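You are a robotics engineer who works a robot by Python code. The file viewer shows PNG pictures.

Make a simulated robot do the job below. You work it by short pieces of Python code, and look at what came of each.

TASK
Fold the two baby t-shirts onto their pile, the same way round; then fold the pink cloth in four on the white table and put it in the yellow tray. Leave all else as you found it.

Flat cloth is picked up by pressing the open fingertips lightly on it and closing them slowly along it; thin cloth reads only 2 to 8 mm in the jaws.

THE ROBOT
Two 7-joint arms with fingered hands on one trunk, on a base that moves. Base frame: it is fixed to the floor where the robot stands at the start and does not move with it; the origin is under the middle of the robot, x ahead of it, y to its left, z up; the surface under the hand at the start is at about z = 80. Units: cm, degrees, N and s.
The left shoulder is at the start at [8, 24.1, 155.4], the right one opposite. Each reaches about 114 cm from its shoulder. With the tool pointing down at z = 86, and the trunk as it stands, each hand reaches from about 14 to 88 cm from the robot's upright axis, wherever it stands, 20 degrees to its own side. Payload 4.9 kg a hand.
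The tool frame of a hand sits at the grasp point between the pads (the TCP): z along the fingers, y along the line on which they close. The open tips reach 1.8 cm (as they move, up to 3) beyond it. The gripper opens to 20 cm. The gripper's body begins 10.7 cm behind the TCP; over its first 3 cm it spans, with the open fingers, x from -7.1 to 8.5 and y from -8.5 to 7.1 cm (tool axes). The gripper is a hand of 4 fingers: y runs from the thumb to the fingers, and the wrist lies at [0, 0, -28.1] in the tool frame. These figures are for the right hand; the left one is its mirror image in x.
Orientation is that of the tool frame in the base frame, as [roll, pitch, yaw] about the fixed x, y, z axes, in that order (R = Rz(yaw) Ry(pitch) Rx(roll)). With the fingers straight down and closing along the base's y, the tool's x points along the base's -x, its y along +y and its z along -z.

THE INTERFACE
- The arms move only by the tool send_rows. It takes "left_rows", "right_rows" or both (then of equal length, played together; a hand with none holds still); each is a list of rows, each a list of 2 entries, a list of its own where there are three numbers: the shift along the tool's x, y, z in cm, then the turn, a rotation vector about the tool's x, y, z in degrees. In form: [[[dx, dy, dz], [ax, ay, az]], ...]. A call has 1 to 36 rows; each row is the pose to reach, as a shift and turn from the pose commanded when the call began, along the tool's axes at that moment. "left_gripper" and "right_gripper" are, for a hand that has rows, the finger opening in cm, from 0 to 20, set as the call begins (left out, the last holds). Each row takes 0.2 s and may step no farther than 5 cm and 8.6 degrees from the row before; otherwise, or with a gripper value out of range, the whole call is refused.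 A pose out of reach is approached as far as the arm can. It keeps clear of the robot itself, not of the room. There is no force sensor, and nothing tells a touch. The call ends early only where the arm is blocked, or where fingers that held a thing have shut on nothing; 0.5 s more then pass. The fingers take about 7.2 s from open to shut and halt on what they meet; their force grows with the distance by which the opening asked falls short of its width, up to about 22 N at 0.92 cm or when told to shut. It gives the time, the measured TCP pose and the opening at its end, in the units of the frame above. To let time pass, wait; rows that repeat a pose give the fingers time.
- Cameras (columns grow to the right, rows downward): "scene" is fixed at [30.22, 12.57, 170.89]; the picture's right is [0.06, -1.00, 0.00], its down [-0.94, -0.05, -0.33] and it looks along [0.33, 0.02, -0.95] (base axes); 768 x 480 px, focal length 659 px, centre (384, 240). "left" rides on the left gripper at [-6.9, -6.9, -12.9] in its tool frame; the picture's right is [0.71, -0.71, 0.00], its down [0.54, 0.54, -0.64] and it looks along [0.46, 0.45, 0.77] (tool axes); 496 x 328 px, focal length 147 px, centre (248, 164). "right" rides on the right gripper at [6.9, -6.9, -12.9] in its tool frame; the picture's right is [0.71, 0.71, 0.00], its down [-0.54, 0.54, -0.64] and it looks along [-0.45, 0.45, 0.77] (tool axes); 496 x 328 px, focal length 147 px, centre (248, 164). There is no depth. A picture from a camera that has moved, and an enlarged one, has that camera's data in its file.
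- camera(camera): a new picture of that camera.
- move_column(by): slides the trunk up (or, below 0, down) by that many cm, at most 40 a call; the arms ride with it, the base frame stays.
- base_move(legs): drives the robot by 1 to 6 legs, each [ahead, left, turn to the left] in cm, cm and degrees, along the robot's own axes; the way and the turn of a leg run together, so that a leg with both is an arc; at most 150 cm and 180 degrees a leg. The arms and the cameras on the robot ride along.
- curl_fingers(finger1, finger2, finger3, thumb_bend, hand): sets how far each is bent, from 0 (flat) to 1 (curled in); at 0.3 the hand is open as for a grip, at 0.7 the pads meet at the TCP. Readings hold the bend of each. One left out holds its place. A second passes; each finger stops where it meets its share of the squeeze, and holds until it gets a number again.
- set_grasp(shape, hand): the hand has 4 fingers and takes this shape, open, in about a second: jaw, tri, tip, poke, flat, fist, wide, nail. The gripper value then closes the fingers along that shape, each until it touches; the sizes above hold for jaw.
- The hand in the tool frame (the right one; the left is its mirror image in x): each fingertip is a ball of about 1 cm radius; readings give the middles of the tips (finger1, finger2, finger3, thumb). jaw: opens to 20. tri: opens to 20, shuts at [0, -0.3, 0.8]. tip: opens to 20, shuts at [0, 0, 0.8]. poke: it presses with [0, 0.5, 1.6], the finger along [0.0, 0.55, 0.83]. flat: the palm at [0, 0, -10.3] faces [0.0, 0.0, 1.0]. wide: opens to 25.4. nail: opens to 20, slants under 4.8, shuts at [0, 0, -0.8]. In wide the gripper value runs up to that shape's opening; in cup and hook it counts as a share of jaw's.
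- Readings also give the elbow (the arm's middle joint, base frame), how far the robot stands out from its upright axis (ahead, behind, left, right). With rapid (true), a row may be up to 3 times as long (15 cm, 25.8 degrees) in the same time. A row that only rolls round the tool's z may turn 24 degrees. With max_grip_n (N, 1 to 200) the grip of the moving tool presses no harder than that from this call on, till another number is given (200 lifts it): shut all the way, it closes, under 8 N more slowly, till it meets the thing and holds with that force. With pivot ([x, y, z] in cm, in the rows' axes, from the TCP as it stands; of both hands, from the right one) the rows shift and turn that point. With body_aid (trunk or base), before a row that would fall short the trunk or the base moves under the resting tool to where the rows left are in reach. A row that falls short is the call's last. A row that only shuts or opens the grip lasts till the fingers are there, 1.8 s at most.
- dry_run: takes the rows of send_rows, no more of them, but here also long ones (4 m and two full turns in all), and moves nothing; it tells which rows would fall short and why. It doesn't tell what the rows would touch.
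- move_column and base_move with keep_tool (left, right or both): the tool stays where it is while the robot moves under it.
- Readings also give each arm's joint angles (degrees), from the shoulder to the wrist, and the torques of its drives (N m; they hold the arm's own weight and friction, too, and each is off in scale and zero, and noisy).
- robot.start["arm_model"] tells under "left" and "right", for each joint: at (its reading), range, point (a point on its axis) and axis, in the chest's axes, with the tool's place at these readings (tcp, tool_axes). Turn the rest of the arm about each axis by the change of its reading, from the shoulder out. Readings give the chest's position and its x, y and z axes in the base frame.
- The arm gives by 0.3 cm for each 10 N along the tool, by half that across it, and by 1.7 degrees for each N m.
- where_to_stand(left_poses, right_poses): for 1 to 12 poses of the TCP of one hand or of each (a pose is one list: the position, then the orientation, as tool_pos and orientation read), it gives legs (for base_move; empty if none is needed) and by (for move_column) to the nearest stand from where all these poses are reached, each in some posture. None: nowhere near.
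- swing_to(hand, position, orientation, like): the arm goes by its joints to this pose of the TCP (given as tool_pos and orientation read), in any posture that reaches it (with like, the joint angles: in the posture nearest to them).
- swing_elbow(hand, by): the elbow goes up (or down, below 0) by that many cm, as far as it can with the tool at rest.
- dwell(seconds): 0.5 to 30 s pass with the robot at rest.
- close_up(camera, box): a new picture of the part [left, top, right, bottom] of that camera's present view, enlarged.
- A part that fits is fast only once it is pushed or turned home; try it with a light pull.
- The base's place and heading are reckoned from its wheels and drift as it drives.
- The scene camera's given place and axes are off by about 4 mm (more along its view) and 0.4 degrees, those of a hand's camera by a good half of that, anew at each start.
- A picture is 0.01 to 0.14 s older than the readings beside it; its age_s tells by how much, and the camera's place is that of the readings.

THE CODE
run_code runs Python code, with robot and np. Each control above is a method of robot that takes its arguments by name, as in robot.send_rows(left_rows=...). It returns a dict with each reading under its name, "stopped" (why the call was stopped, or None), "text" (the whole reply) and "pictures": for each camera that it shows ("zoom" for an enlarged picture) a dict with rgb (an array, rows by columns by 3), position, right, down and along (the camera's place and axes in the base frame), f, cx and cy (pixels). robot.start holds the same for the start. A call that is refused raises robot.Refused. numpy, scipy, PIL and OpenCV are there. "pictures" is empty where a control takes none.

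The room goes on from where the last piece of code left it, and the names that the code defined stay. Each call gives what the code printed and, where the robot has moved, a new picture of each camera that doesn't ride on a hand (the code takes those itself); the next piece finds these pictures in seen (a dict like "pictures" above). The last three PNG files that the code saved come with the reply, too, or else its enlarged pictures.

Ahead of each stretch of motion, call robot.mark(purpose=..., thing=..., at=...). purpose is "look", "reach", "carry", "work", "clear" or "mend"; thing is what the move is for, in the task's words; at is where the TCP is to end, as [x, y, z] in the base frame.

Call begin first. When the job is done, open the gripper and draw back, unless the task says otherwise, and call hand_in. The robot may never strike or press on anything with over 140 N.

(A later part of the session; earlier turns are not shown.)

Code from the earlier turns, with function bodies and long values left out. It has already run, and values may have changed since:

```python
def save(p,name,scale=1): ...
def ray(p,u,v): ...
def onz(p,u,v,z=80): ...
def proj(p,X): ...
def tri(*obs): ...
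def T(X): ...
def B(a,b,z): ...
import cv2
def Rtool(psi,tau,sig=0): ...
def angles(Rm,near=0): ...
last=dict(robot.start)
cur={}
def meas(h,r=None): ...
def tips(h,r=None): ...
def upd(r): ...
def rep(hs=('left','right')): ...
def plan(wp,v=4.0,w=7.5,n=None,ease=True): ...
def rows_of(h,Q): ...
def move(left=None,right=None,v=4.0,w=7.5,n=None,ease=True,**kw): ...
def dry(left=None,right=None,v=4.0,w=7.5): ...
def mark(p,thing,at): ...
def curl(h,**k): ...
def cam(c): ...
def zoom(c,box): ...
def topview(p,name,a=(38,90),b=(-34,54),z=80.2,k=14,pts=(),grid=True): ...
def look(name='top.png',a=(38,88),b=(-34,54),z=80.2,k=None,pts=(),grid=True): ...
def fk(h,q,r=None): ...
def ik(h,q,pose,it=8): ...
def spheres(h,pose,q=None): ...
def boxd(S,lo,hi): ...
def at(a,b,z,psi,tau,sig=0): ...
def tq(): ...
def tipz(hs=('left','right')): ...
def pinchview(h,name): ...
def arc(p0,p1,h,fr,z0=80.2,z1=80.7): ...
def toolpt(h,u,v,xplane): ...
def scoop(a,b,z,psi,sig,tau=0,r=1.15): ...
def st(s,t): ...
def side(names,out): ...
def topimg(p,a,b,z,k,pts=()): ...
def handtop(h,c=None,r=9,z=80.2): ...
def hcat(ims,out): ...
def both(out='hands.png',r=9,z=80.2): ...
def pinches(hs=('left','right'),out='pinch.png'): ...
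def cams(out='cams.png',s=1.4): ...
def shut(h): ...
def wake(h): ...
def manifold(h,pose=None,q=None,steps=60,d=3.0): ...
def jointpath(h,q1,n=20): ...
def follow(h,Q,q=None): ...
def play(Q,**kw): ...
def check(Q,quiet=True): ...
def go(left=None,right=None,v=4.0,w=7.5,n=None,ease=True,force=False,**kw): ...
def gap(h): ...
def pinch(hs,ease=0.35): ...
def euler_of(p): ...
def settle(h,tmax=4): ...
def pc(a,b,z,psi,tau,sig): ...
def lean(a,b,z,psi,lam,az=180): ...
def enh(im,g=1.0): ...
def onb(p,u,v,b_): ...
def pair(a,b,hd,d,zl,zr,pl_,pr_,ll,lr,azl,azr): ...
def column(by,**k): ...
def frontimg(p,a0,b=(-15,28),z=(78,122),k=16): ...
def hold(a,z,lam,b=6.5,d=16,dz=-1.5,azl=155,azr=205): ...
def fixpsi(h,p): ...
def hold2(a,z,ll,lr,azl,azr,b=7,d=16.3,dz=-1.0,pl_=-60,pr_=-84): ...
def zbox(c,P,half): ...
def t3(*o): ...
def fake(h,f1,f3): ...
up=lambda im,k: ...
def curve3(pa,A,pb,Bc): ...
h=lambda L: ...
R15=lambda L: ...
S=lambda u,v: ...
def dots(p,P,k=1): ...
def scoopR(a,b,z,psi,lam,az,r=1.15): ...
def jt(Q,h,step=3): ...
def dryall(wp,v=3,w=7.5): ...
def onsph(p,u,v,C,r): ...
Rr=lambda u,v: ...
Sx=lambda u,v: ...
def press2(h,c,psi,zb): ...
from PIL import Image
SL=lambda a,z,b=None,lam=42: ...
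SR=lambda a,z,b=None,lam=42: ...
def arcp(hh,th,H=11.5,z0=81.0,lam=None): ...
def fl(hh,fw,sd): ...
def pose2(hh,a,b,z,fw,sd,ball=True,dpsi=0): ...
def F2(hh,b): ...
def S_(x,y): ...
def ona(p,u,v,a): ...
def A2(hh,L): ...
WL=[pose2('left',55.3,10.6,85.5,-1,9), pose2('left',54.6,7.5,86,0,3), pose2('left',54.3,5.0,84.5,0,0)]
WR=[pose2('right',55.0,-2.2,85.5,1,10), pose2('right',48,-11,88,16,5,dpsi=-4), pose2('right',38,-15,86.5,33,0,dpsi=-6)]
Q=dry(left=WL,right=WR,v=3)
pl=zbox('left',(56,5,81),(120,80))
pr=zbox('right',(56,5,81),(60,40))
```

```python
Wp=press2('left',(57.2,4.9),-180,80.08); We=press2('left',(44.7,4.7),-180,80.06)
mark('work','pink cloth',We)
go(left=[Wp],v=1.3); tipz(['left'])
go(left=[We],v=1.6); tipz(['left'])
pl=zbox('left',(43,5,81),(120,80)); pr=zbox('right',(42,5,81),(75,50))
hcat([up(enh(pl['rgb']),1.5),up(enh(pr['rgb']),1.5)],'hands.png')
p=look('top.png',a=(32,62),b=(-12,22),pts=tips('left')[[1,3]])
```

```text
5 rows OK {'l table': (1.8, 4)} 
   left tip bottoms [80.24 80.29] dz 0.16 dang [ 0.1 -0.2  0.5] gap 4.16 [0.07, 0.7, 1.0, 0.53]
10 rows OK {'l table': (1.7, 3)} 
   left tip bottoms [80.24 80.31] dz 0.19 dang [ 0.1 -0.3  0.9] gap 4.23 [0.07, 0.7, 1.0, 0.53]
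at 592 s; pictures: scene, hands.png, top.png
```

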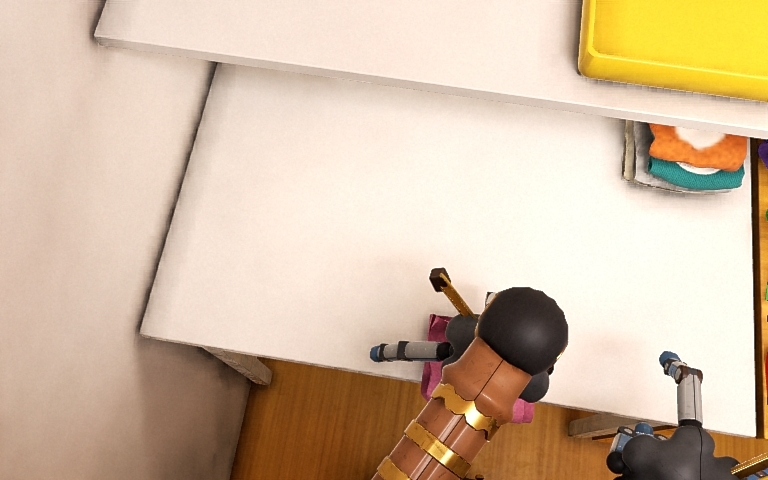

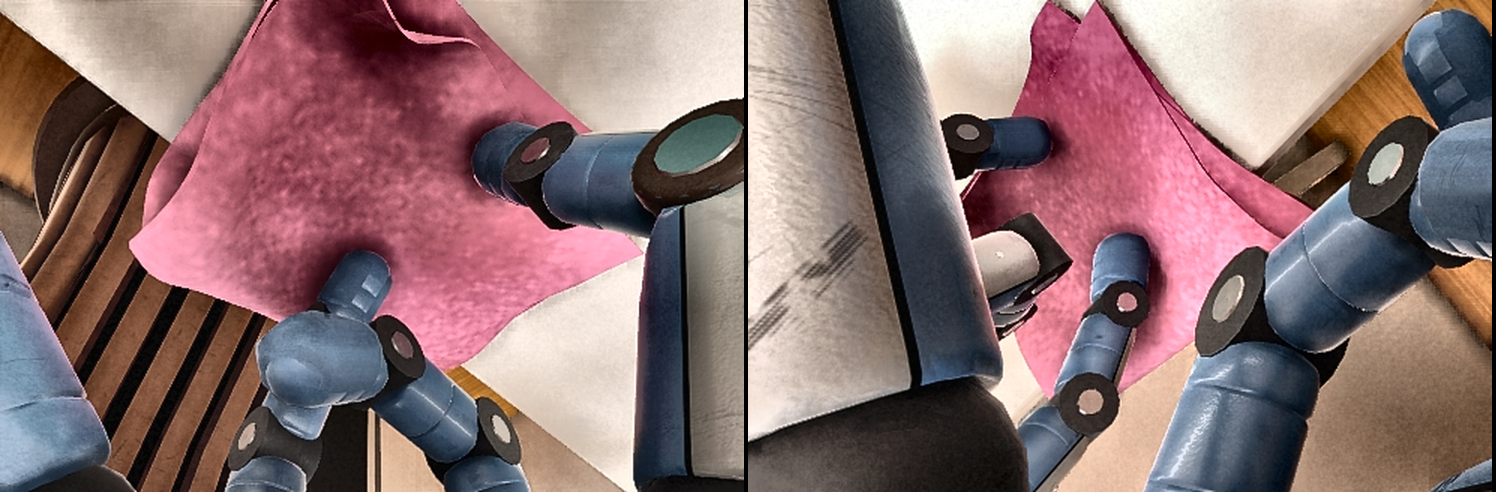

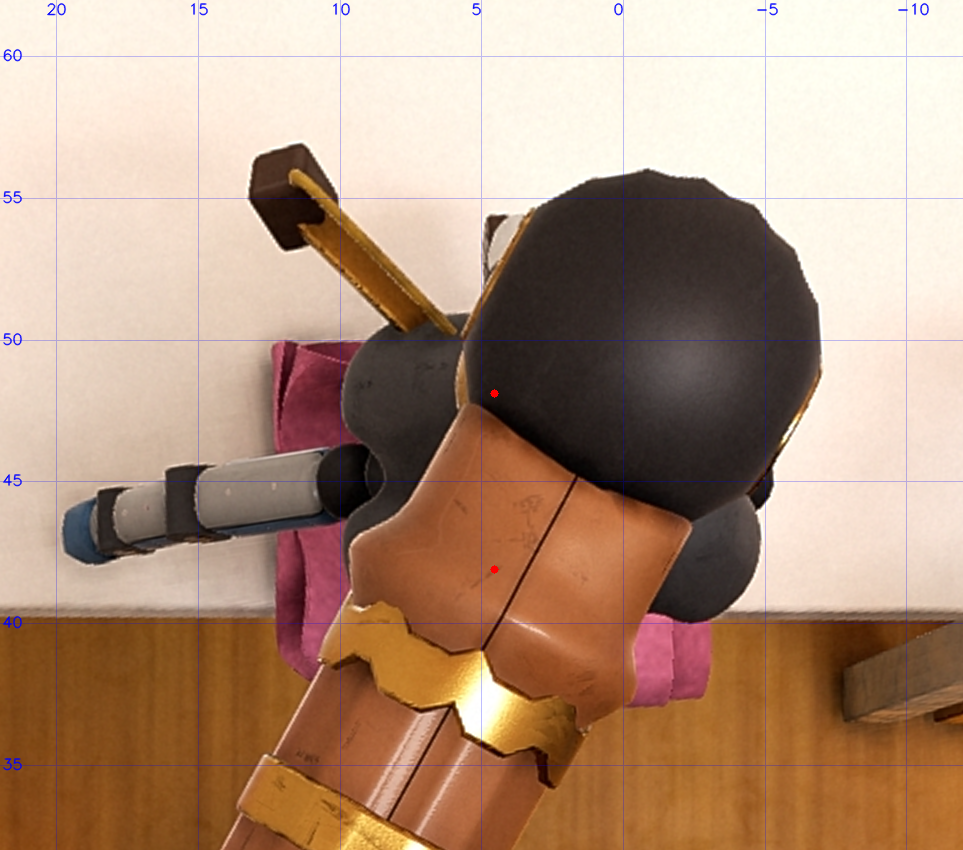

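```python
WL=[cur['left']+[0,0.3,3,0,0,0], lean(41.5,13,88.5,-172,8), lean(42,24,93,-162,20,175), lean(43,28,95,-155,26,170)]
WR=[scoopR(37.6,-14.5,86.2,174,34,180), scoopR(36,-11,84.5,176,37,180), scoopR(34,-1.5,80,179,41,180), scoopR(34.6,4.8,76.8,180,42,180)]
Q=dry(left=WL,right=WR,v=3.2); check(Q,False)
mark('reach','pink cloth',WR[-1])
go(left=WL,right=WR,v=3.2)
rep(); print(tips('right').round(1))
pr=zbox('right',(40,4.8,80),(105,70)); pl=zbox('left',(42,5,81),(60,40))
hcat([up(enh(pl['rgb']),1.5),dots(pr,[(37.3,4.8,80),(37.3,4.8,79),(37.3,4.8,78)],1.5)],'hands.png')
p=look('top.png',a=(32,62),b=(-12,22),pts=tips('right')[[1,3]])
```

```text
12 rows: every row is in reach
left fingertips at the last pose, as now bent (base frame): [[41.1, 36.5, 93.0], [44.9, 23.1, 94.5], [42.2, 26.6, 100.1], [50.3, 25.3, 96.8]]
right fingertips at the last pose, as now bent (base frame): [[32.2, -13.9, 79.7], [34.9, 1.3, 76.9], [31.1, -1.0, 82.4], [42.0, 0.6, 83.2]]
12 rows OK {'l shelf': (18.1, 2), 'l wall': (11.0, 11), 'l table': (2.8, 0), 'l ik': (-0.0, 11), 'l lim': (14.9, 2), 'r shelf': (26.1, 0), 'r wall': (40.1, 11), 'r table': (5.8, 11), 'r ik': (-0.0, 11), 'r lim': (21.8, 0), 'arms': (8.8, 0)} {'left': [-24.0, -27.0, 20.0, 131.0, 13.0, -80.0, -152.0], 'right': [-2.0, -30.0, -36.0, 97.0, -58.0, -48.0, -113.0]}
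12 rows OK {'l table': (2.8, 0)} 
left pose [  42.72   27.99   95.59 -152.28  -15.44   20.89] err [ 0.07 -0.07 -0.13] w 13.5 bend [0.07, 0.7, 1.0, 0.53]
   wrist [ 30.69  30.12 120.9 ] elbow [-10.19  32.03 114.1 ] q [-25.8, -27.6, 20.9, 131.3, 12.5, -79.5, -151.2]
right pose [ 34.8    4.8   78.11 180.2   -0.    41.8 ] err [-0.12  0.   -0.05] w 16.25 bend [0.0, 0.7, 1.0, 0.41]
   wrist [16.07  4.74 99.06] elbow [ -5.65 -27.51 113.8 ] q [-16.8, -26.0, -31.0, 97.0, -54.9, -55.2, -107.1]
t 595.5 stopped None
[[ 33.5 -10.4  79.7]
 [ 34.6   4.8  76.8]
 [ 31.    2.2  82.4]
 [ 41.6   4.8  83.2]]
at 596 s; pictures: scene, hands.png, top.png
```

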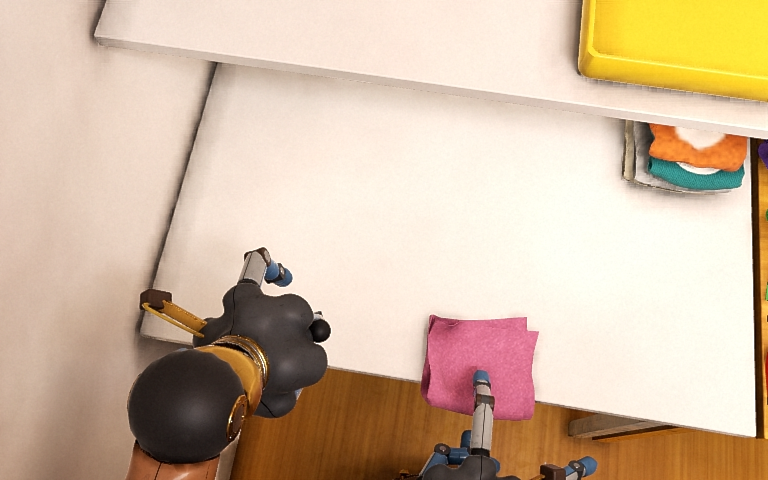

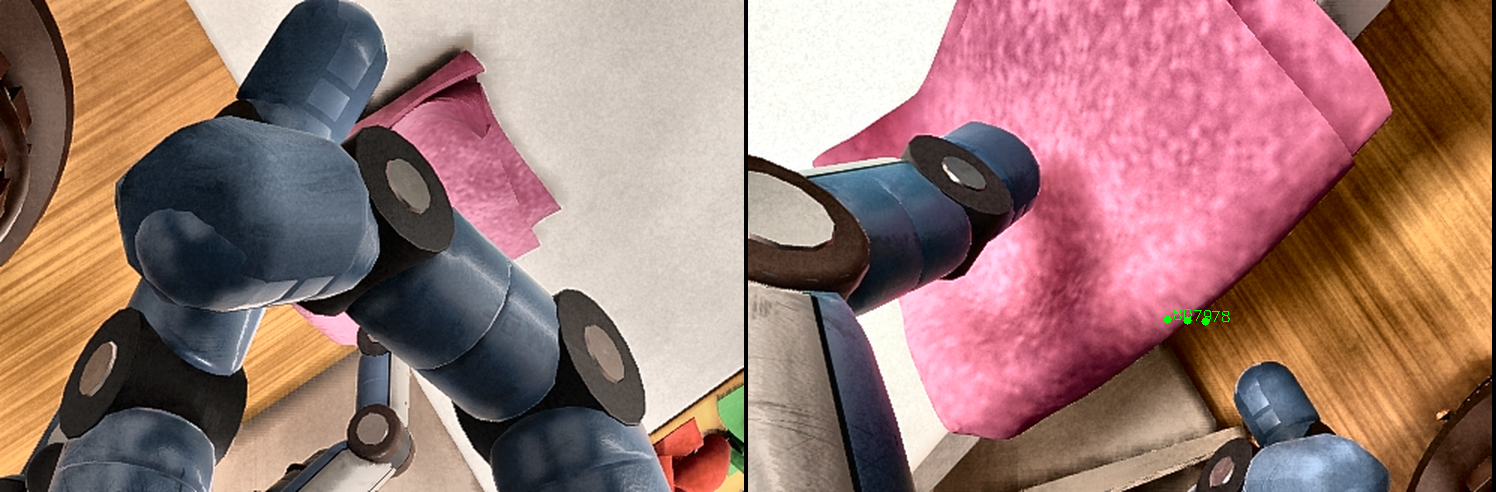

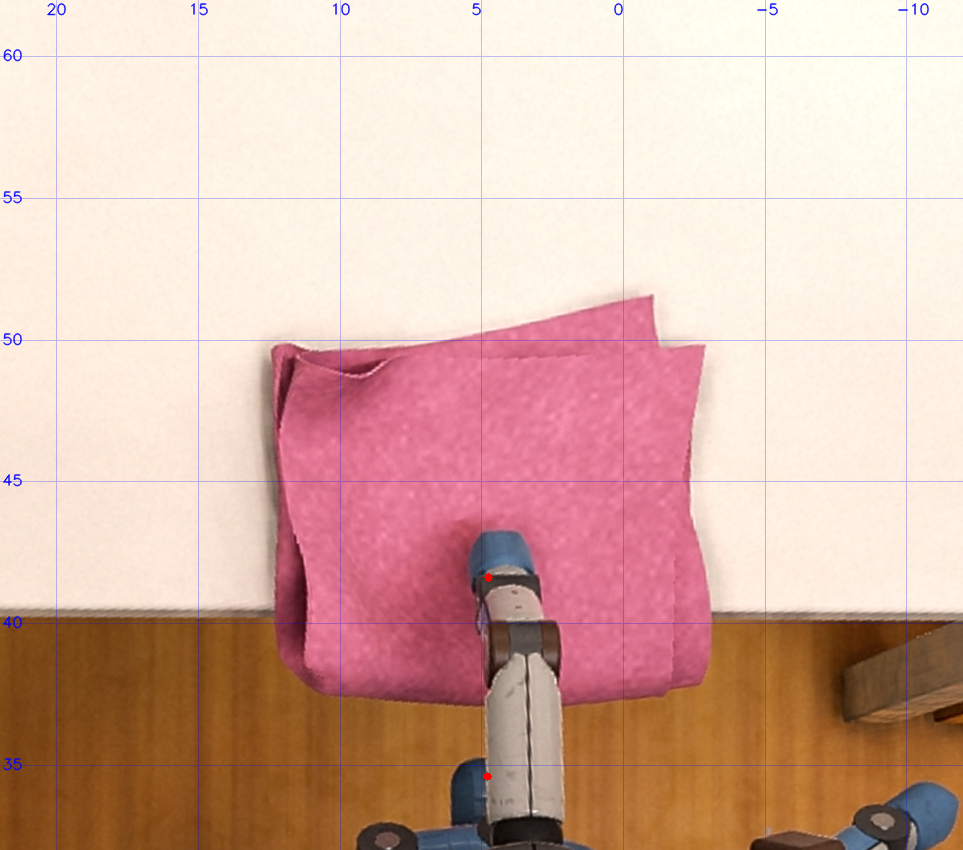

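```python
WR=[scoopR(36.5,4.8,76.7,180,45,180),scoopR(38.4,4.8,77.1,180,48,180),scoopR(39.1,4.8,78.2,180,51,180),scoopR(39.15,4.8,79.7,180,53,180)]
Q=dry(right=WR,v=1.2,w=4); check(Q,False)
mark('reach','pink cloth',WR[-1])
go(right=WR,v=1.2,w=4,force=True)
print(tips('right').round(1))
pr=zbox('right',(40,4.8,80),(105,70))
curl('right',finger2=0.70,thumb_bend=0.72); settle('right')
pr2=zbox('right',(40,4.8,80),(105,70))
hcat([up(enh(pr['rgb']),1.5),up(enh(pr2['rgb']),1.5)],'hands.png')
p=look('top.png',a=(32,62),b=(-12,22),pts=tips('right')[[1,3]])
```

```text
8 rows: every row is in reach
right fingertips at the last pose, as now bent (base frame): [[36.2, -14.2, 82.3], [39.4, 0.8, 79.8], [34.6, -1.3, 84.5], [45.1, 0.2, 87.4]]
8 rows OK {'r shelf': (30.3, 7), 'r wall': (40.1, 0), 'r table': (2.0, 4), 'r ik': (-0.0, 7), 'r lim': (40.5, 0), 'arms': (16.8, 7)} {'right': [-18.0, -25.0, -30.0, 95.0, -68.0, -52.0, -98.0]}
8 rows OK {'r table': (2.0, 4)} 
[[ 37.5 -10.4  82.3]
 [ 39.2   4.8  79.7]
 [ 34.6   2.2  84.5]
 [ 44.9   4.8  87.4]]
right gap -0.01 [0.0, 0.69, 1.0, 0.71] [[0.02, 1.16, 0.89], [-0.03, -0.82, 0.74]]
at 601 s; pictures: scene, hands.png, top.png
```

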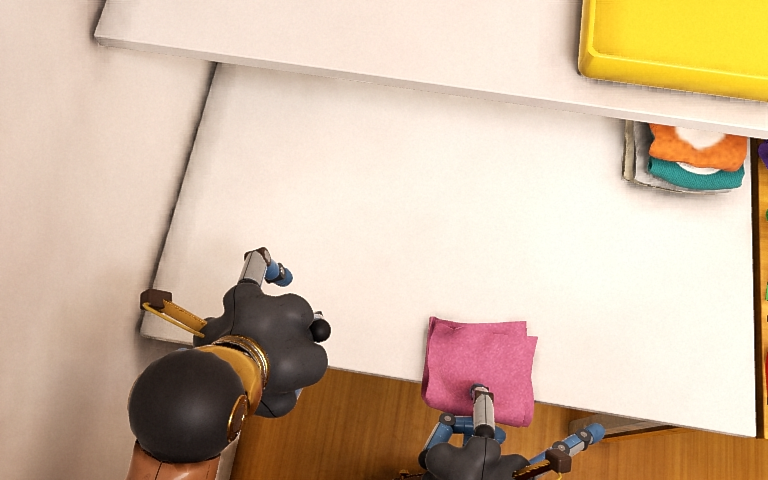

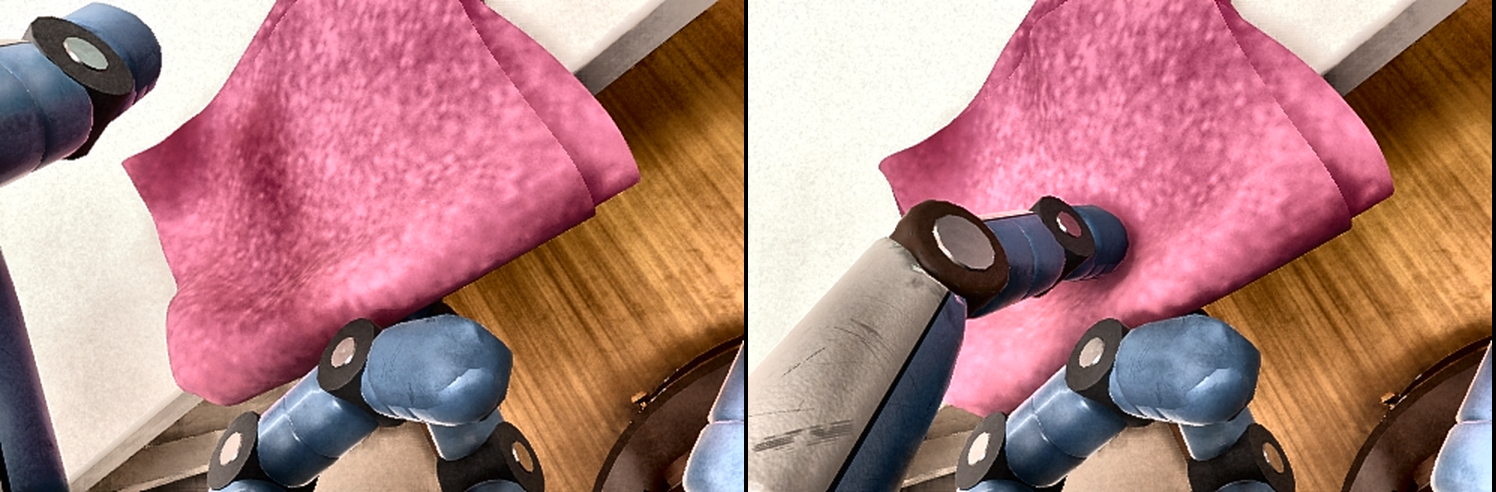

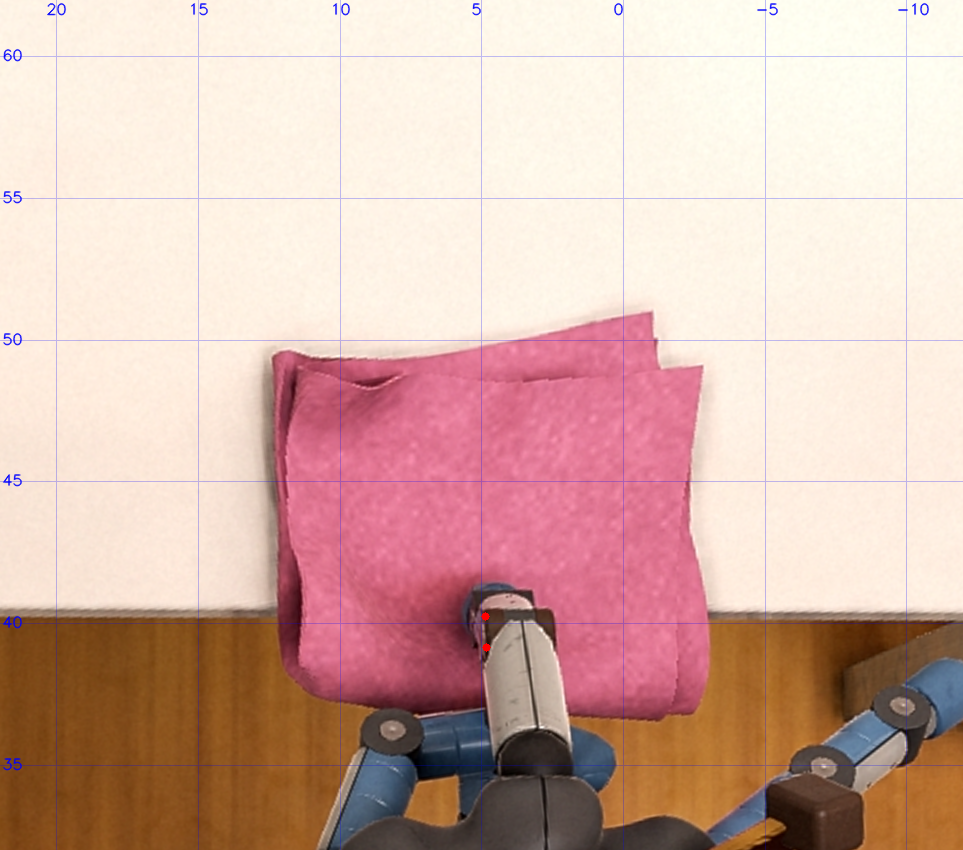

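```python
pz=zoom('scene',[560,0,768,130]); Image.fromarray(pz['rgb']).save('tray.png')
ps=cam('scene')
for nm,(u,v) in {'rim FL':(588,50),'rim left top':(594,0),'rim front right':(768,72),'base FL':(581,74),'base left top':(582,0),'base front right':(768,100)}.items():
    print(nm,[T(onz(ps,u,v,z)).round(1).tolist() for z in(113.2,116,118)])
print(last['text'][-900:])
for P_ in [scoopR(74,-13,115.5,180,25,180),scoopR(82,-13,126,180,30,180)]:
    r=robot.dry_run(right_rows=rows_of('right',[scoopR(45,-8,125,180,45,180),scoopR(65,-13,130,180,35,180),P_])); print(r['text'][:700])
```

```text
rim FL [[72.2, 1.3, 113.2], [70.1, 2.0, 116.0], [68.6, 2.5, 118.0]]
rim left top [[78.5, 1.0, 113.2], [76.1, 1.7, 116.0], [74.4, 2.2, 118.0]]
rim front right [[72.4, -16.9, 113.2], [70.3, -15.3, 116.0], [68.8, -14.2, 118.0]]
base FL [[69.2, 1.8, 113.2], [67.2, 2.5, 116.0], [65.8, 3.0, 118.0]]
base left top [[78.3, 2.3, 113.2], [75.9, 2.9, 116.0], [74.2, 3.4, 118.0]]
base front right [[69.1, -16.8, 113.2], [67.2, -15.2, 116.0], [65.8, -14.1, 118.0]]
, -0.98], [0.01, 0.9, 0.8], [-2.59, 0.04, -5.76], [-0.01, -5.2, 0.82]]
left_joint angles: [-25.8, -27.6, 20.9, 131.3, 12.5, -79.5, -151.2]
left_joint torques: [0.16, 1.1, 2.58, 14.11, 0.03, 0.82, 0.12]
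left_elbow: [-6.9, 32.9, 114.1]
right_tool_pos: [39.44, 0.86, 81.07]
right_orientation: [-127.2, 0.1, -95.7]
right_width: 14.1
right_shape: fingers
right_bend: [0.0, 0.69, 1.0, 0.71]
right_fingertips: [[15.23, 0.01, -2.08], [0.02, 1.16, 0.89], [2.57, 0.03, -5.72], [-0.03, -0.82, 0.74]]
right_joint angles: [-18.1, -24.6, -30.1, 95.2, -67.7, -52.7, -98.0]
right_joint torques: [1.76, 0.22, -3.1, 12.02, -1.18, 0.26, -0.07]
right_elbow: [-7.3, -26.9, 113.4]
trunk travel left (down, up): [-57.3, 26.7]
robot x, y, heading: [-0.11, 0.14, 0.2]
stands out: [52.0, 30.0, 40.0, 35.0]
chest position: [0.1, 0.12, 155.52]
chest axes: [[1.0, -0.0001, -0.0006], [0.0001, 1.0, -0.0008], [0.0006, 0.0008, 1.0]]
right hand would fall short: row 1, 2, 3 (row 1: joint 4 at its end (1 is at the shoulder); short by 14.2 cm and 3.0 degrees; another posture of the arm reaches the last pose; with body_aid the robot looks for a place from which the rows are in reach)
right fingertips at the last pose, as now bent (base frame): [[70.7, -35.5, 118.5], [72.3, -20.3, 115.3], [70.4, -22.7, 121.8], [74.0, -20.5, 116.3]]
right hand would fall short: row 1, 2, 3 (row 1: joint 4 at its end (1 is at the shoulder); short by 14.2 cm and 3.0 degrees; another posture of the arm reaches the last pose; with body_aid the robot looks for a place from which the rows are in reach)
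right fingertips at the last pose, as now bent (base frame): [[78.4, -36.3, 129.0], [80.3, -21.1, 125.7], [77.8, -23.5, 132.1], [81.9, -21.3, 126.9]]
at 601 s; pictures: scene, tray.png
```

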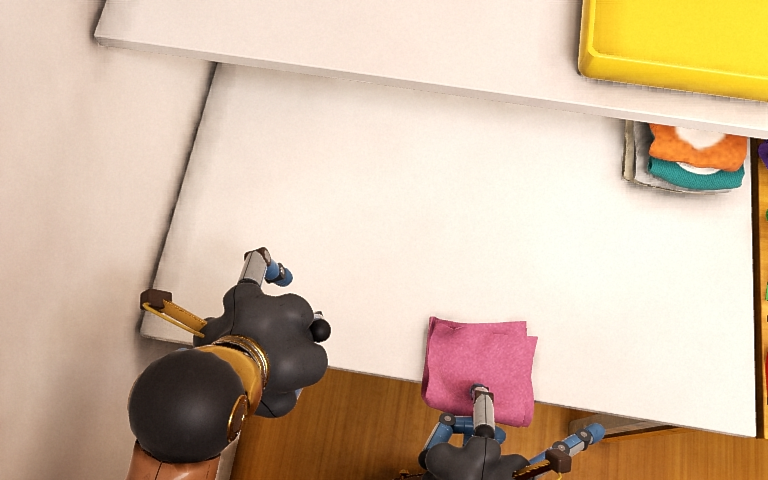

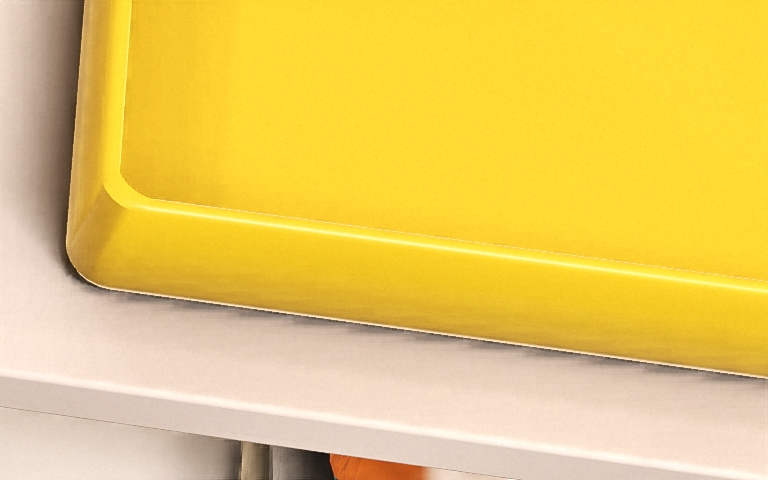

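```python
WR=[lean(40.6,4.8,84.3,180,53),lean(43.3,4.5,88.8,180,52),lean(47,3,93,180,50),lean(49,0,97,180,48)]
Q=dry(right=WR,v=2.2); check(Q,False)
mark('carry','pink cloth',[49,0,121])
go(right=WR,v=2.2)
print('gap',gap('right'))
pr=cam('right'); pl=zbox('left',(50,0,92),(75,50))
hcat([up(enh(pl['rgb']),1.5),up(enh(pr['rgb']),1.5)],'hands.png')
```

```text
12 rows: every row is in reach
right fingertips at the last pose, as now bent (base frame): [[45.1, -19.9, 98.9], [47.9, -4.9, 95.9], [43.7, -7.0, 101.3], [49.1, -5.0, 97.5]]
12 rows OK {'r shelf': (17.7, 11), 'r wall': (40.1, 0), 'r table': (3.0, 0), 'r ik': (-0.0, 11), 'r lim': (24.5, 11), 'arms': (12.5, 7)} {'right': [-16.0, -24.0, -21.0, 122.0, -40.0, -64.0, -135.0]}
12 rows OK {} 
gap -0.034777366301726564
at 604 s; pictures: scene, hands.png
```

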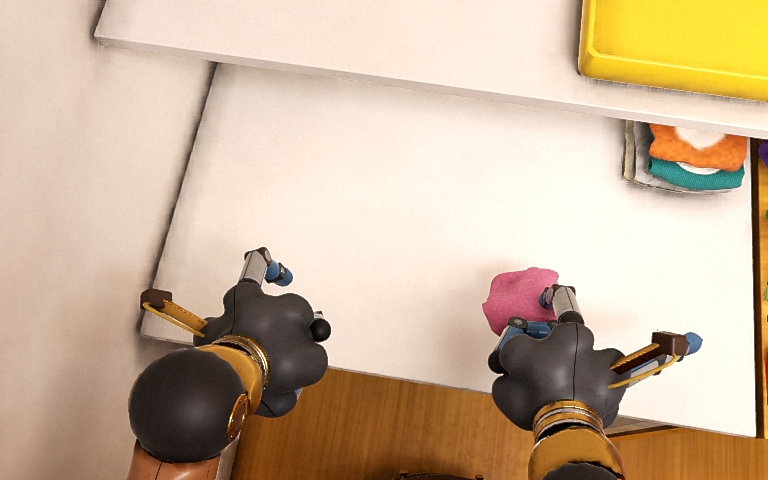

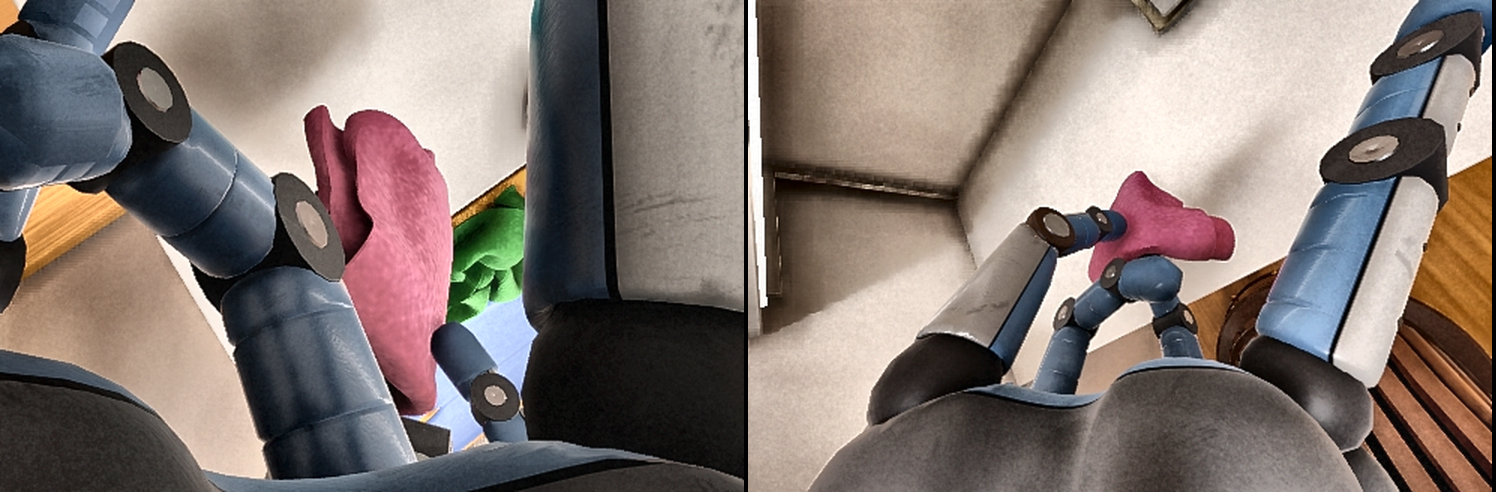

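```python
column(24); rep(); print(last['trunk travel left (down, up)'] if 'trunk travel left (down, up)' in last else '', last['chest position'])
pr=cam('right'); pl=cam('left')
hcat([up(enh(pl['rgb']),1.5),up(enh(pr['rgb']),1.5)],'hands.png'); ps=cam('scene'); print(ps['position'])
```

```text
left pose [  42.81   27.96  119.55 -152.31  -15.33   20.9 ] err [0. 0. 0.] w 13.5 bend [0.07, 0.7, 1.0, 0.53]
   wrist [ 30.8   30.05 144.87] elbow [-10.17  31.84 138.  ] q [-25.3, -27.4, 20.6, 131.3, 12.4, -79.6, -151.4]
right pose [ 48.38   0.02 121.42 180.21  -0.15  48.1 ] err [0. 0. 0.] w 14.08 bend [0.0, 0.68, 1.0, 0.71]
   wrist [ 27.46   0.02 140.19] elbow [ -3.78 -27.22 137.1 ] q [-16.2, -24.0, -21.4, 122.6, -41.1, -63.6, -134.9]
t 611.2 stopped None
[-81.3, 2.7] [0.16, 0.12, 179.49]
[ 30.22  12.57 170.89]
at 612 s; pictures: scene, hands.png
```

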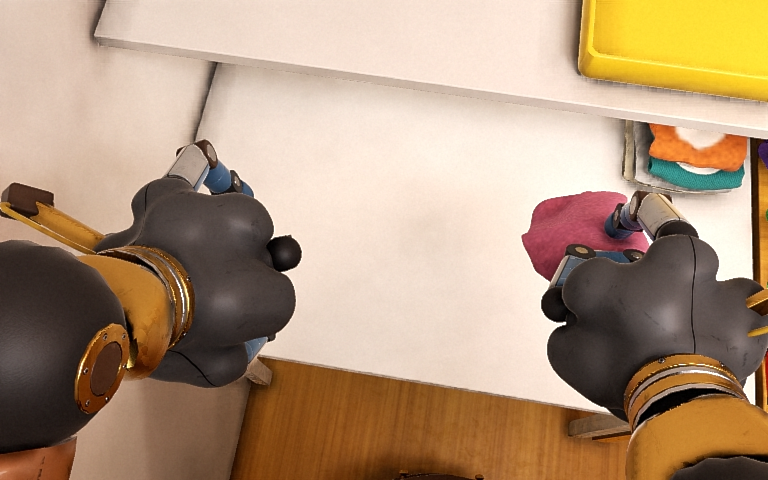

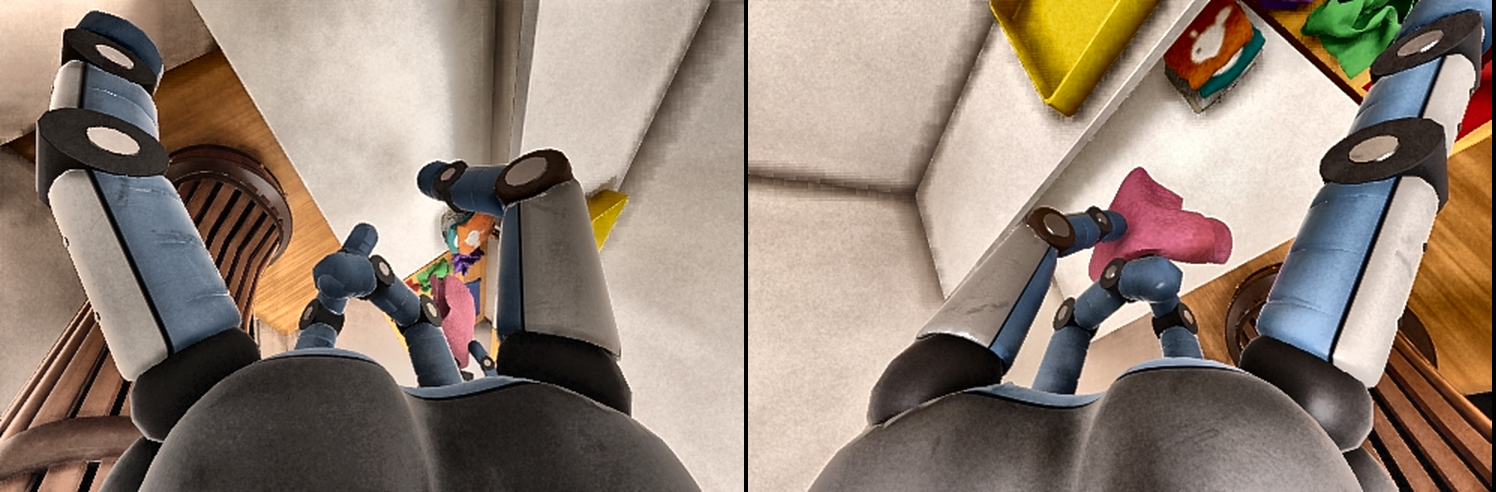

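```python
pr0=pr; pl0=pl
print('rim FL',t3((ps,589.5,52),(pr0,(1048-748)/1.5,104/1.5)))
WR=[lean(52.5,-6,128,180,50),lean(63,-13,132,180,52)]
Q=dry(right=WR,v=3); check(Q,False)
mark('carry','pink cloth',WR[-1])
go(right=WR,v=2.6); print('gap',gap('right'))
pr=cam('right'); pl=cam('left'); ps=cam('scene')
Image.fromarray(up(enh(pr['rgb']),2.6)).save('r.png')
```

```text
rim FL (array([ 69.2,   2.1, 116.7]), [[-1.1, 1.2], [-0.4, -0.9]])
10 rows: every row is in reach
right fingertips at the last pose, as now bent (base frame): [[57.6, -34.3, 133.8], [60.8, -19.2, 130.8], [56.1, -21.4, 136.0], [61.7, -19.3, 132.7]]
10 rows OK {'r shelf': (16.9, 9), 'r wall': (32.7, 9), 'r table': (40.3, 0), 'r ik': (-0.0, 9), 'r lim': (9.9, 9), 'arms': (14.7, 0)} {'right': [-12.0, -14.0, -0.0, 131.0, -16.0, -67.0, -162.0]}
12 rows OK {} 
gap 0.039754887235229575
at 617 s; pictures: scene, r.png
```

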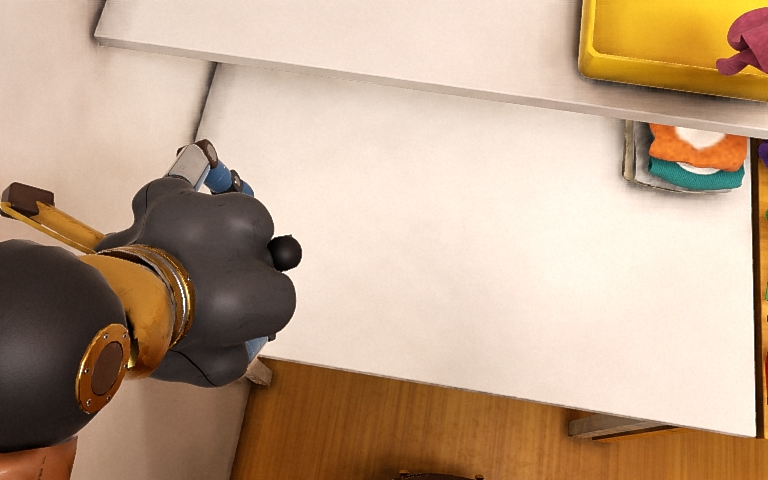

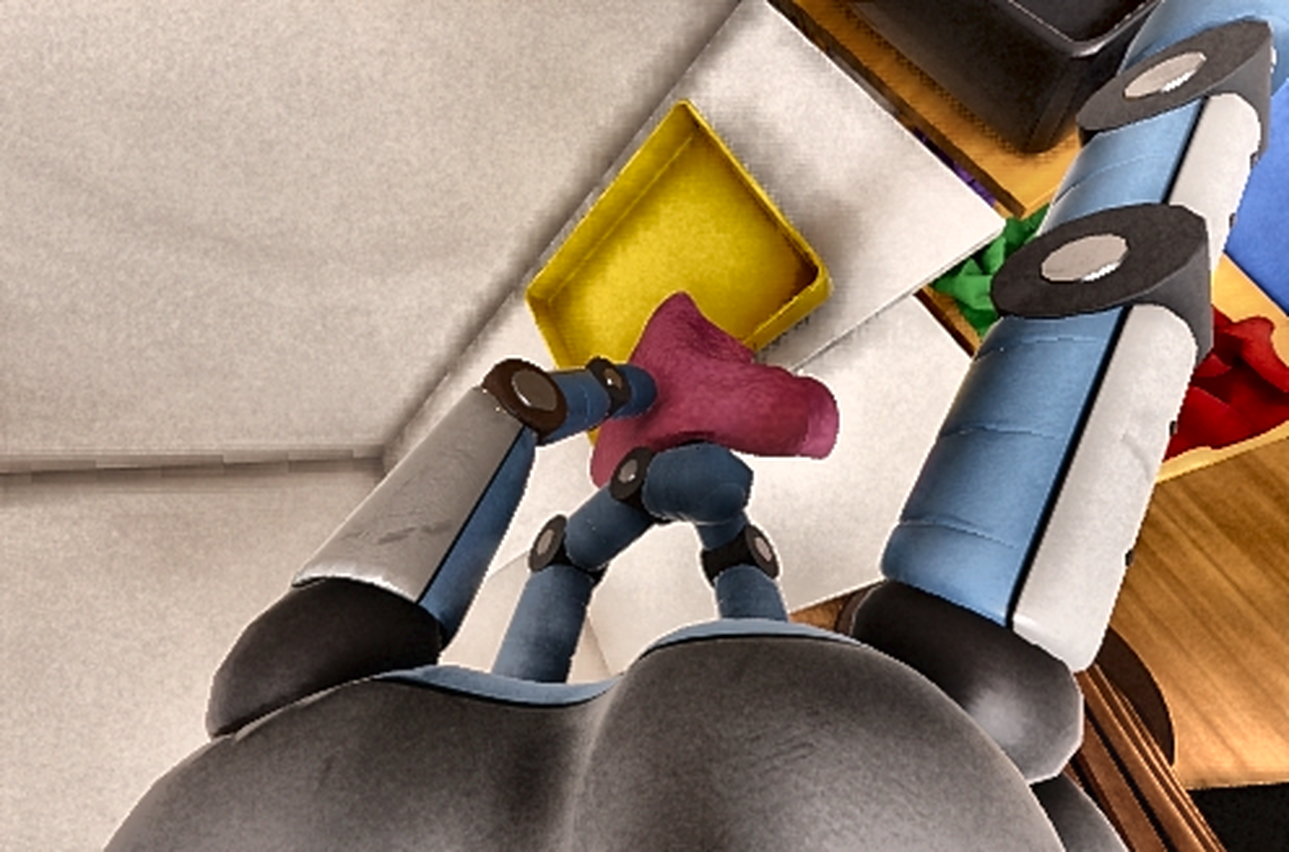

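```python
for nm,(u,v) in {'BR':(683,100),'BL':(526,294),'FR':(822,270)}.items():
    print(nm,[T(onz(pr,u/2.6,v/2.6,z)).round(1).tolist() for z in(116.3,116.8,117.3)])
for nm,(u,v) in {'floorBR':(694,134),'floorBL':(548,308),'baseFR':(830,292),'shelfFR':(1005,225),'shelfBR':(765,0)}.items():
    print(nm,[T(onz(pr,u/2.6,v/2.6,z)).round(1).tolist() for z in(113.2,113.7)])
print('BL',t3((pr,526/2.6,294/2.6),(pl0,627/1.5,196/1.5)))
z1=zoom('scene',[660,0,768,100]); z2=zbox('left',(64,-12,127),(45,30)); z3=zbox('right',(68,-12,125),(90,60))
hcat([enh(z1['rgb']),up(enh(z2['rgb']),1.4)],'hands.png')
Image.fromarray(topimg(zbox('right',(80,-10,116),(105,70)),(62,100),(-30,10),116.8,22)).save('r.png')
```

```text
BR [[90.5, -22.5, 116.3], [90.0, -22.4, 116.8], [89.4, -22.4, 117.3]]
BL [[90.5, 2.4, 116.3], [90.0, 2.0, 116.8], [89.4, 1.6, 117.3]]
FR [[69.2, -22.4, 116.3], [69.0, -22.4, 116.8], [68.8, -22.3, 117.3]]
floorBR [[90.1, -21.6, 113.2], [89.6, -21.6, 113.7]]
floorBL [[89.6, 2.5, 113.2], [89.1, 2.2, 113.7]]
baseFR [[68.7, -22.2, 113.2], [68.5, -22.1, 113.7]]
shelfFR [[65.1, -32.0, 113.2], [65.0, -31.8, 113.7]]
shelfBR [[94.0, -32.2, 113.2], [93.4, -32.0, 113.7]]
BL (array([ 89.8,   1.9, 117. ]), [[-0.2, -0.1], [-0.4, 0.1]])
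at 623 s; pictures: hands.png, r.png
```

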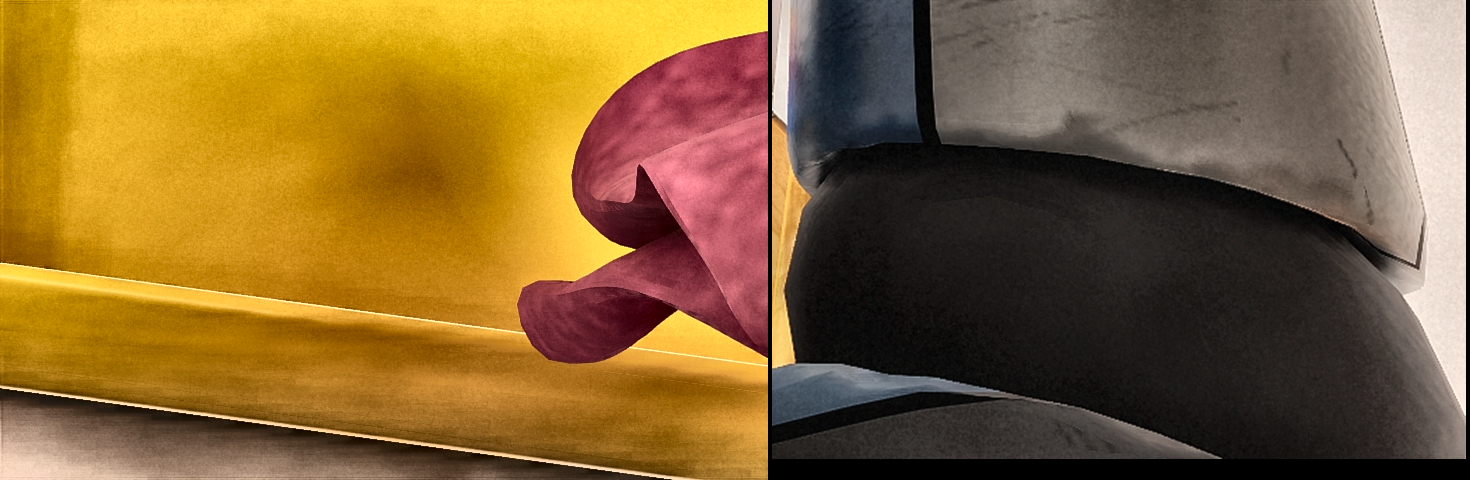

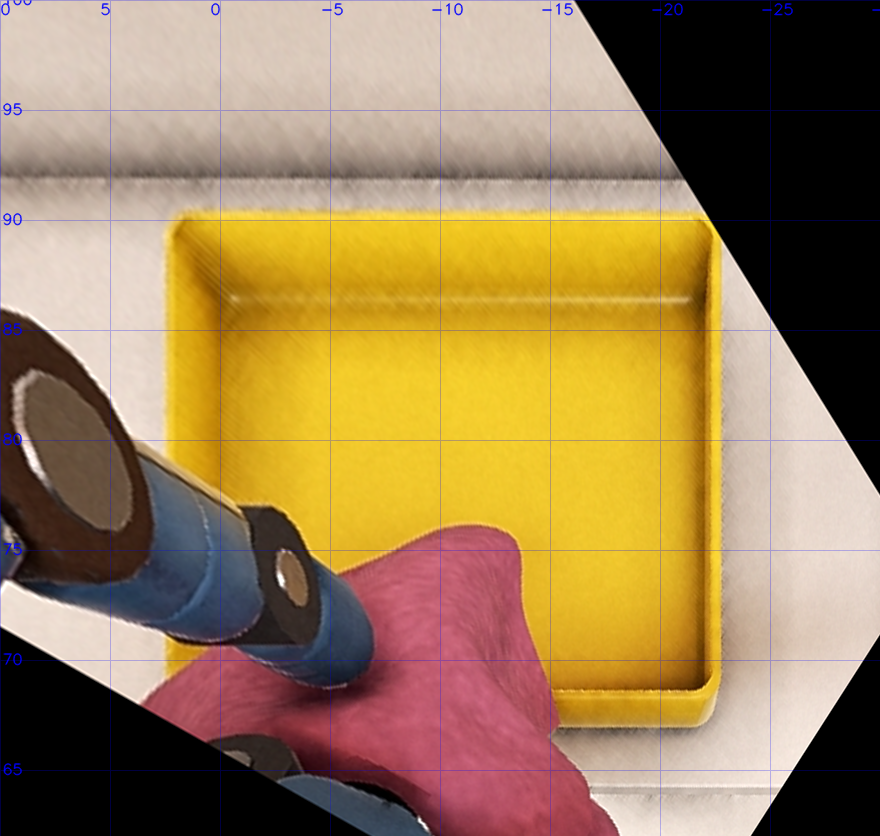

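```python
def campx(hh,pose,X):
    s=-1 if hh=='left' else 1; Rm=Rtool(*pose[3:]); c=pose[:3]+Rm@np.array([s*6.9,-6.9,-12.9]); d=Rm.T@(np.array(X)-c)
    r=np.array([0.71,s*0.71,0]); dn=np.array([-s*0.54,0.54,-0.64]); al=np.array([-s*0.455,0.45,0.77])
    return np.array([248+147*(d@r)/(d@al),164+147*(d@dn)/(d@al)]).round(0),c.round(0)
for c_ in [(56,22,130,-150,45,140),(58,20,130,-150,52,135),(60,18,130,-140,55,130),(60,18,131,-155,55,130),(62,17,130,-150,58,125)]:
    P_=lean(*c_); q,e=ik('left',last['left_joint angles'],P_)
    print(c_,[campx('left',P_,X)[0].tolist() for X in[(88,-10,114),(74,-10,114),(84,-10,126),(81,0,114),(81,-20,114)]],campx('left',P_,(0,0,0))[1],np.round(q),round(e,2))
```

```text
(56, 22, 130, -150, 45, 140) [[291.0, 114.0], [265.0, 135.0], [308.0, 139.0], [281.0, 105.0], [276.0, 138.0]] [ 52.  37. 137.] [ -23.   -9.   30.  126.   38.  -86. -153.] 0.0
(58, 20, 130, -150, 52, 135) [[280.0, 100.0], [252.0, 123.0], [297.0, 127.0], [269.0, 90.0], [264.0, 125.0]] [ 54.  36. 135.] [ -23.   -8.   31.  121.   46.  -82. -156.] 0.02
(60, 18, 130, -140, 55, 130) [[274.0, 94.0], [242.0, 113.0], [286.0, 127.0], [266.0, 81.0], [253.0, 117.0]] [ 56.  34. 132.] [ -23.   -4.   32.  116.   50.  -83. -146.] 0.0
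(60, 18, 131, -155, 55, 130) [[275.0, 84.0], [246.0, 112.0], [294.0, 114.0], [262.0, 74.0], [260.0, 113.0]] [ 57.  34. 135.] [ -25.   -4.   33.  117.   50.  -84. -160.] 0.0
(62, 17, 130, -150, 58, 125) [[274.0, 79.0], [241.0, 105.0], [290.0, 114.0], [262.0, 68.0], [255.0, 107.0]] [ 60.  34. 132.] [ -26.   -0.   36.  110.   53.  -86. -158.] 0.0
at 623 s; pictures: none, as the robot has not moved
```

```python
curl('left',thumb_bend=0.35)
WL=[lean(49,25,125,-154,36,150),lean(56,21,130,-153,51,134),lean(61,18,132,-152,60,127)]
WR=[lean(71,-11.8,132,179,52),lean(79,-10.6,130.8,178,52),lean(83.5,-10.2,127.5,178,52)]
Q=dry(left=WL,right=WR,v=2.4); check(Q,False)
mark('carry','pink cloth',WR[-1])
go(left=WL,right=WR,v=2.2); print('gap',gap('right')); rep()
pl=zbox('left',(82,-10,119),(54,36)); pr=zbox('right',(82,-10,119),(120,80))
hcat([up(enh(pl['rgb']),1.5),up(enh(pr['rgb']),1.5)],'hands.png')
```

```text
13 rows: every row is in reach
left fingertips at the last pose, as now bent (base frame): [[59.9, 20.1, 121.1], [61.6, 11.4, 132.0], [59.2, 18.0, 133.1], [71.3, 16.3, 133.5]]
right fingertips at the last pose, as now bent (base frame): [[77.9, -33.5, 128.8], [81.4, -18.5, 126.3], [76.7, -20.6, 131.4], [82.3, -18.6, 128.1]]
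13 rows OK {'l shelf': (10.1, 12), 'l wall': (10.1, 11), 'l table': (36.3, 0), 'l ik': (-0.0, 12), 'l lim': (12.3, 12), 'r shelf': (12.1, 12), 'r wall': (12.2, 12), 'r table': (45.7, 12), 'r ik': (-0.0, 12), 'r lim': (9.0, 5), 'arms': (22.6, 12)} {'left': [-21.0, -2.0, 32.0, 114.0, 56.0, -85.0, -160.0], 'right': [-11.0, 10.0, 3.0, 99.0, -13.0, -58.0, -162.0]}
14 rows OK {} 
gap 0.03975488723523091
left pose [  60.47   18.65  132.54 -147.66  -60.09    7.72] err [-0.12  0.09  0.14] w 15.8 bend [0.07, 0.7, 1.0, 0.36]
   wrist [ 45.85  38.22 146.43] elbow [  7.35  26.58 134.7 ] q [-20.3, -2.9, 31.8, 114.8, 56.7, -84.8, -159.7]
right pose [ 82.92 -10.15 127.86 176.98   2.58  51.67] err [ 0.05  0.05 -0.13] w 14.08 bend [0.0, 0.68, 1.0, 0.71]
   wrist [ 60.86 -10.25 145.27] elbow [ 21.25 -20.16 136.  ] q [-10.4, 9.2, 2.1, 99.7, -13.1, -58.4, -162.6]
t 631.4 stopped None
at 632 s; pictures: scene, hands.png
```

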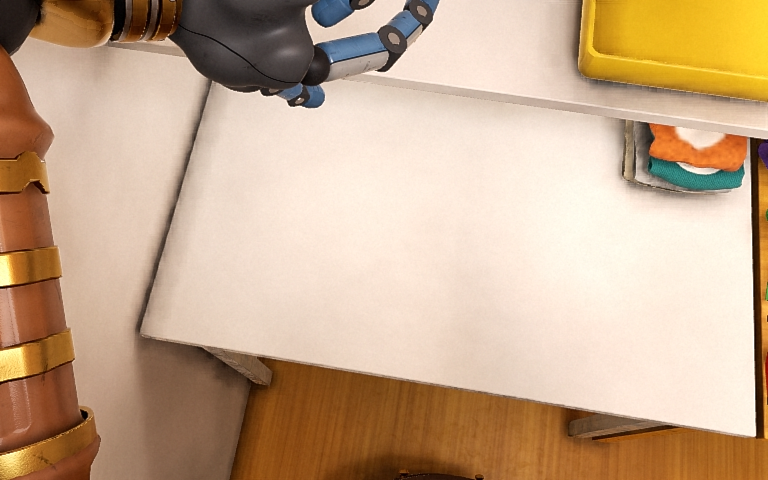

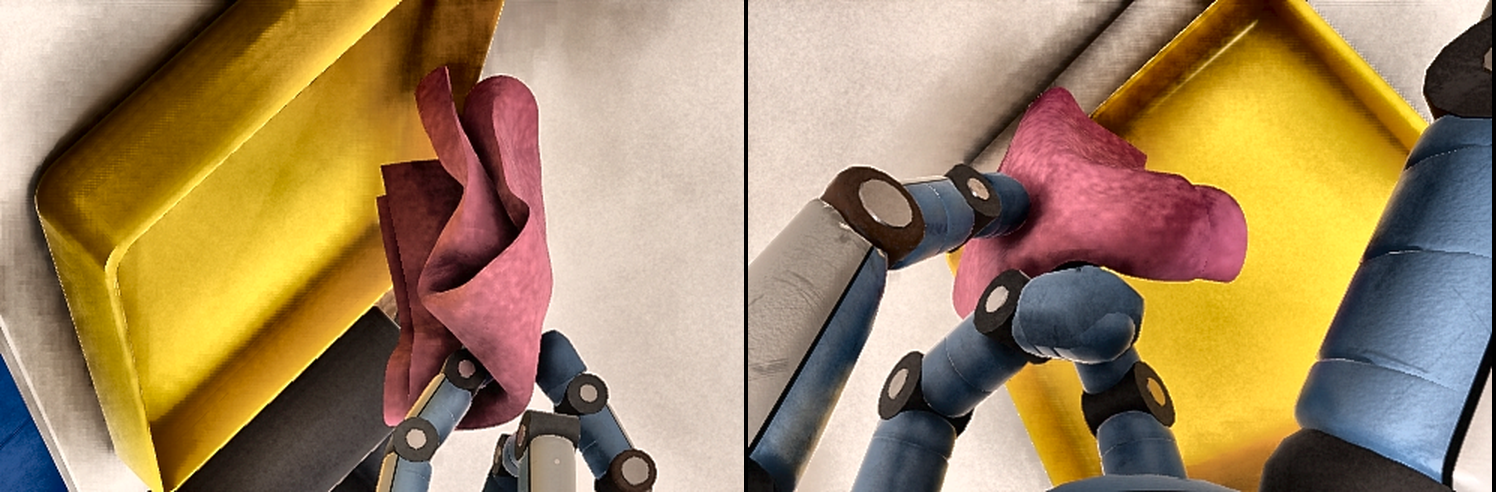

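```python
def upright(p,X,fov=16,size=(760,600),pts=(),lines=()):
    o=np.array(p['position']); al=B(*X)-o; dist=np.linalg.norm(al); al/=dist; rt=np.cross(al,[0,0,1]); rt/=np.linalg.norm(rt); dn=np.cross(al,rt)
    f_=size[0]/2/(fov/dist); u,v=np.meshgrid(np.arange(size[0])-size[0]/2,np.arange(size[1])-size[1]/2)
    D=al+u[...,None]/f_*rt+v[...,None]/f_*dn
    mx=p['cx']+p['f']*(D@np.array(p['right']))/(D@np.array(p['along'])); my=p['cy']+p['f']*(D@np.array(p['down']))/(D@np.array(p['along']))
    im=cv2.remap(enh(p['rgb']),mx.astype(np.float32),my.astype(np.float32),cv2.INTER_CUBIC)
    q=dict(position=o,along=al,right=rt,down=dn,f=f_,cx=size[0]/2,cy=size[1]/2,rgb=im)
    for P_ in pts:
        w=proj(q,B(*P_)); cv2.circle(im,(int(w[0]),int(w[1])),3,(0,0,255),-1); cv2.putText(im,'%.0f'%P_[0],(int(w[0])+4,int(w[1])),0,0.45,(0,0,255),1)
    return q
def side(X=(81,-10,119)):
    return upright(zbox('left',X,(69,46)),X,pts=[(a_,-10,113.7) for a_ in(75,80,85,89)])
q1=side(); hcat([q1['rgb'],topimg(zbox('right',(82,-10,119),(135,90)),(66,94),(-26,6),118,21)],'hands.png')
```

```text
at 632 s; pictures: hands.png
```

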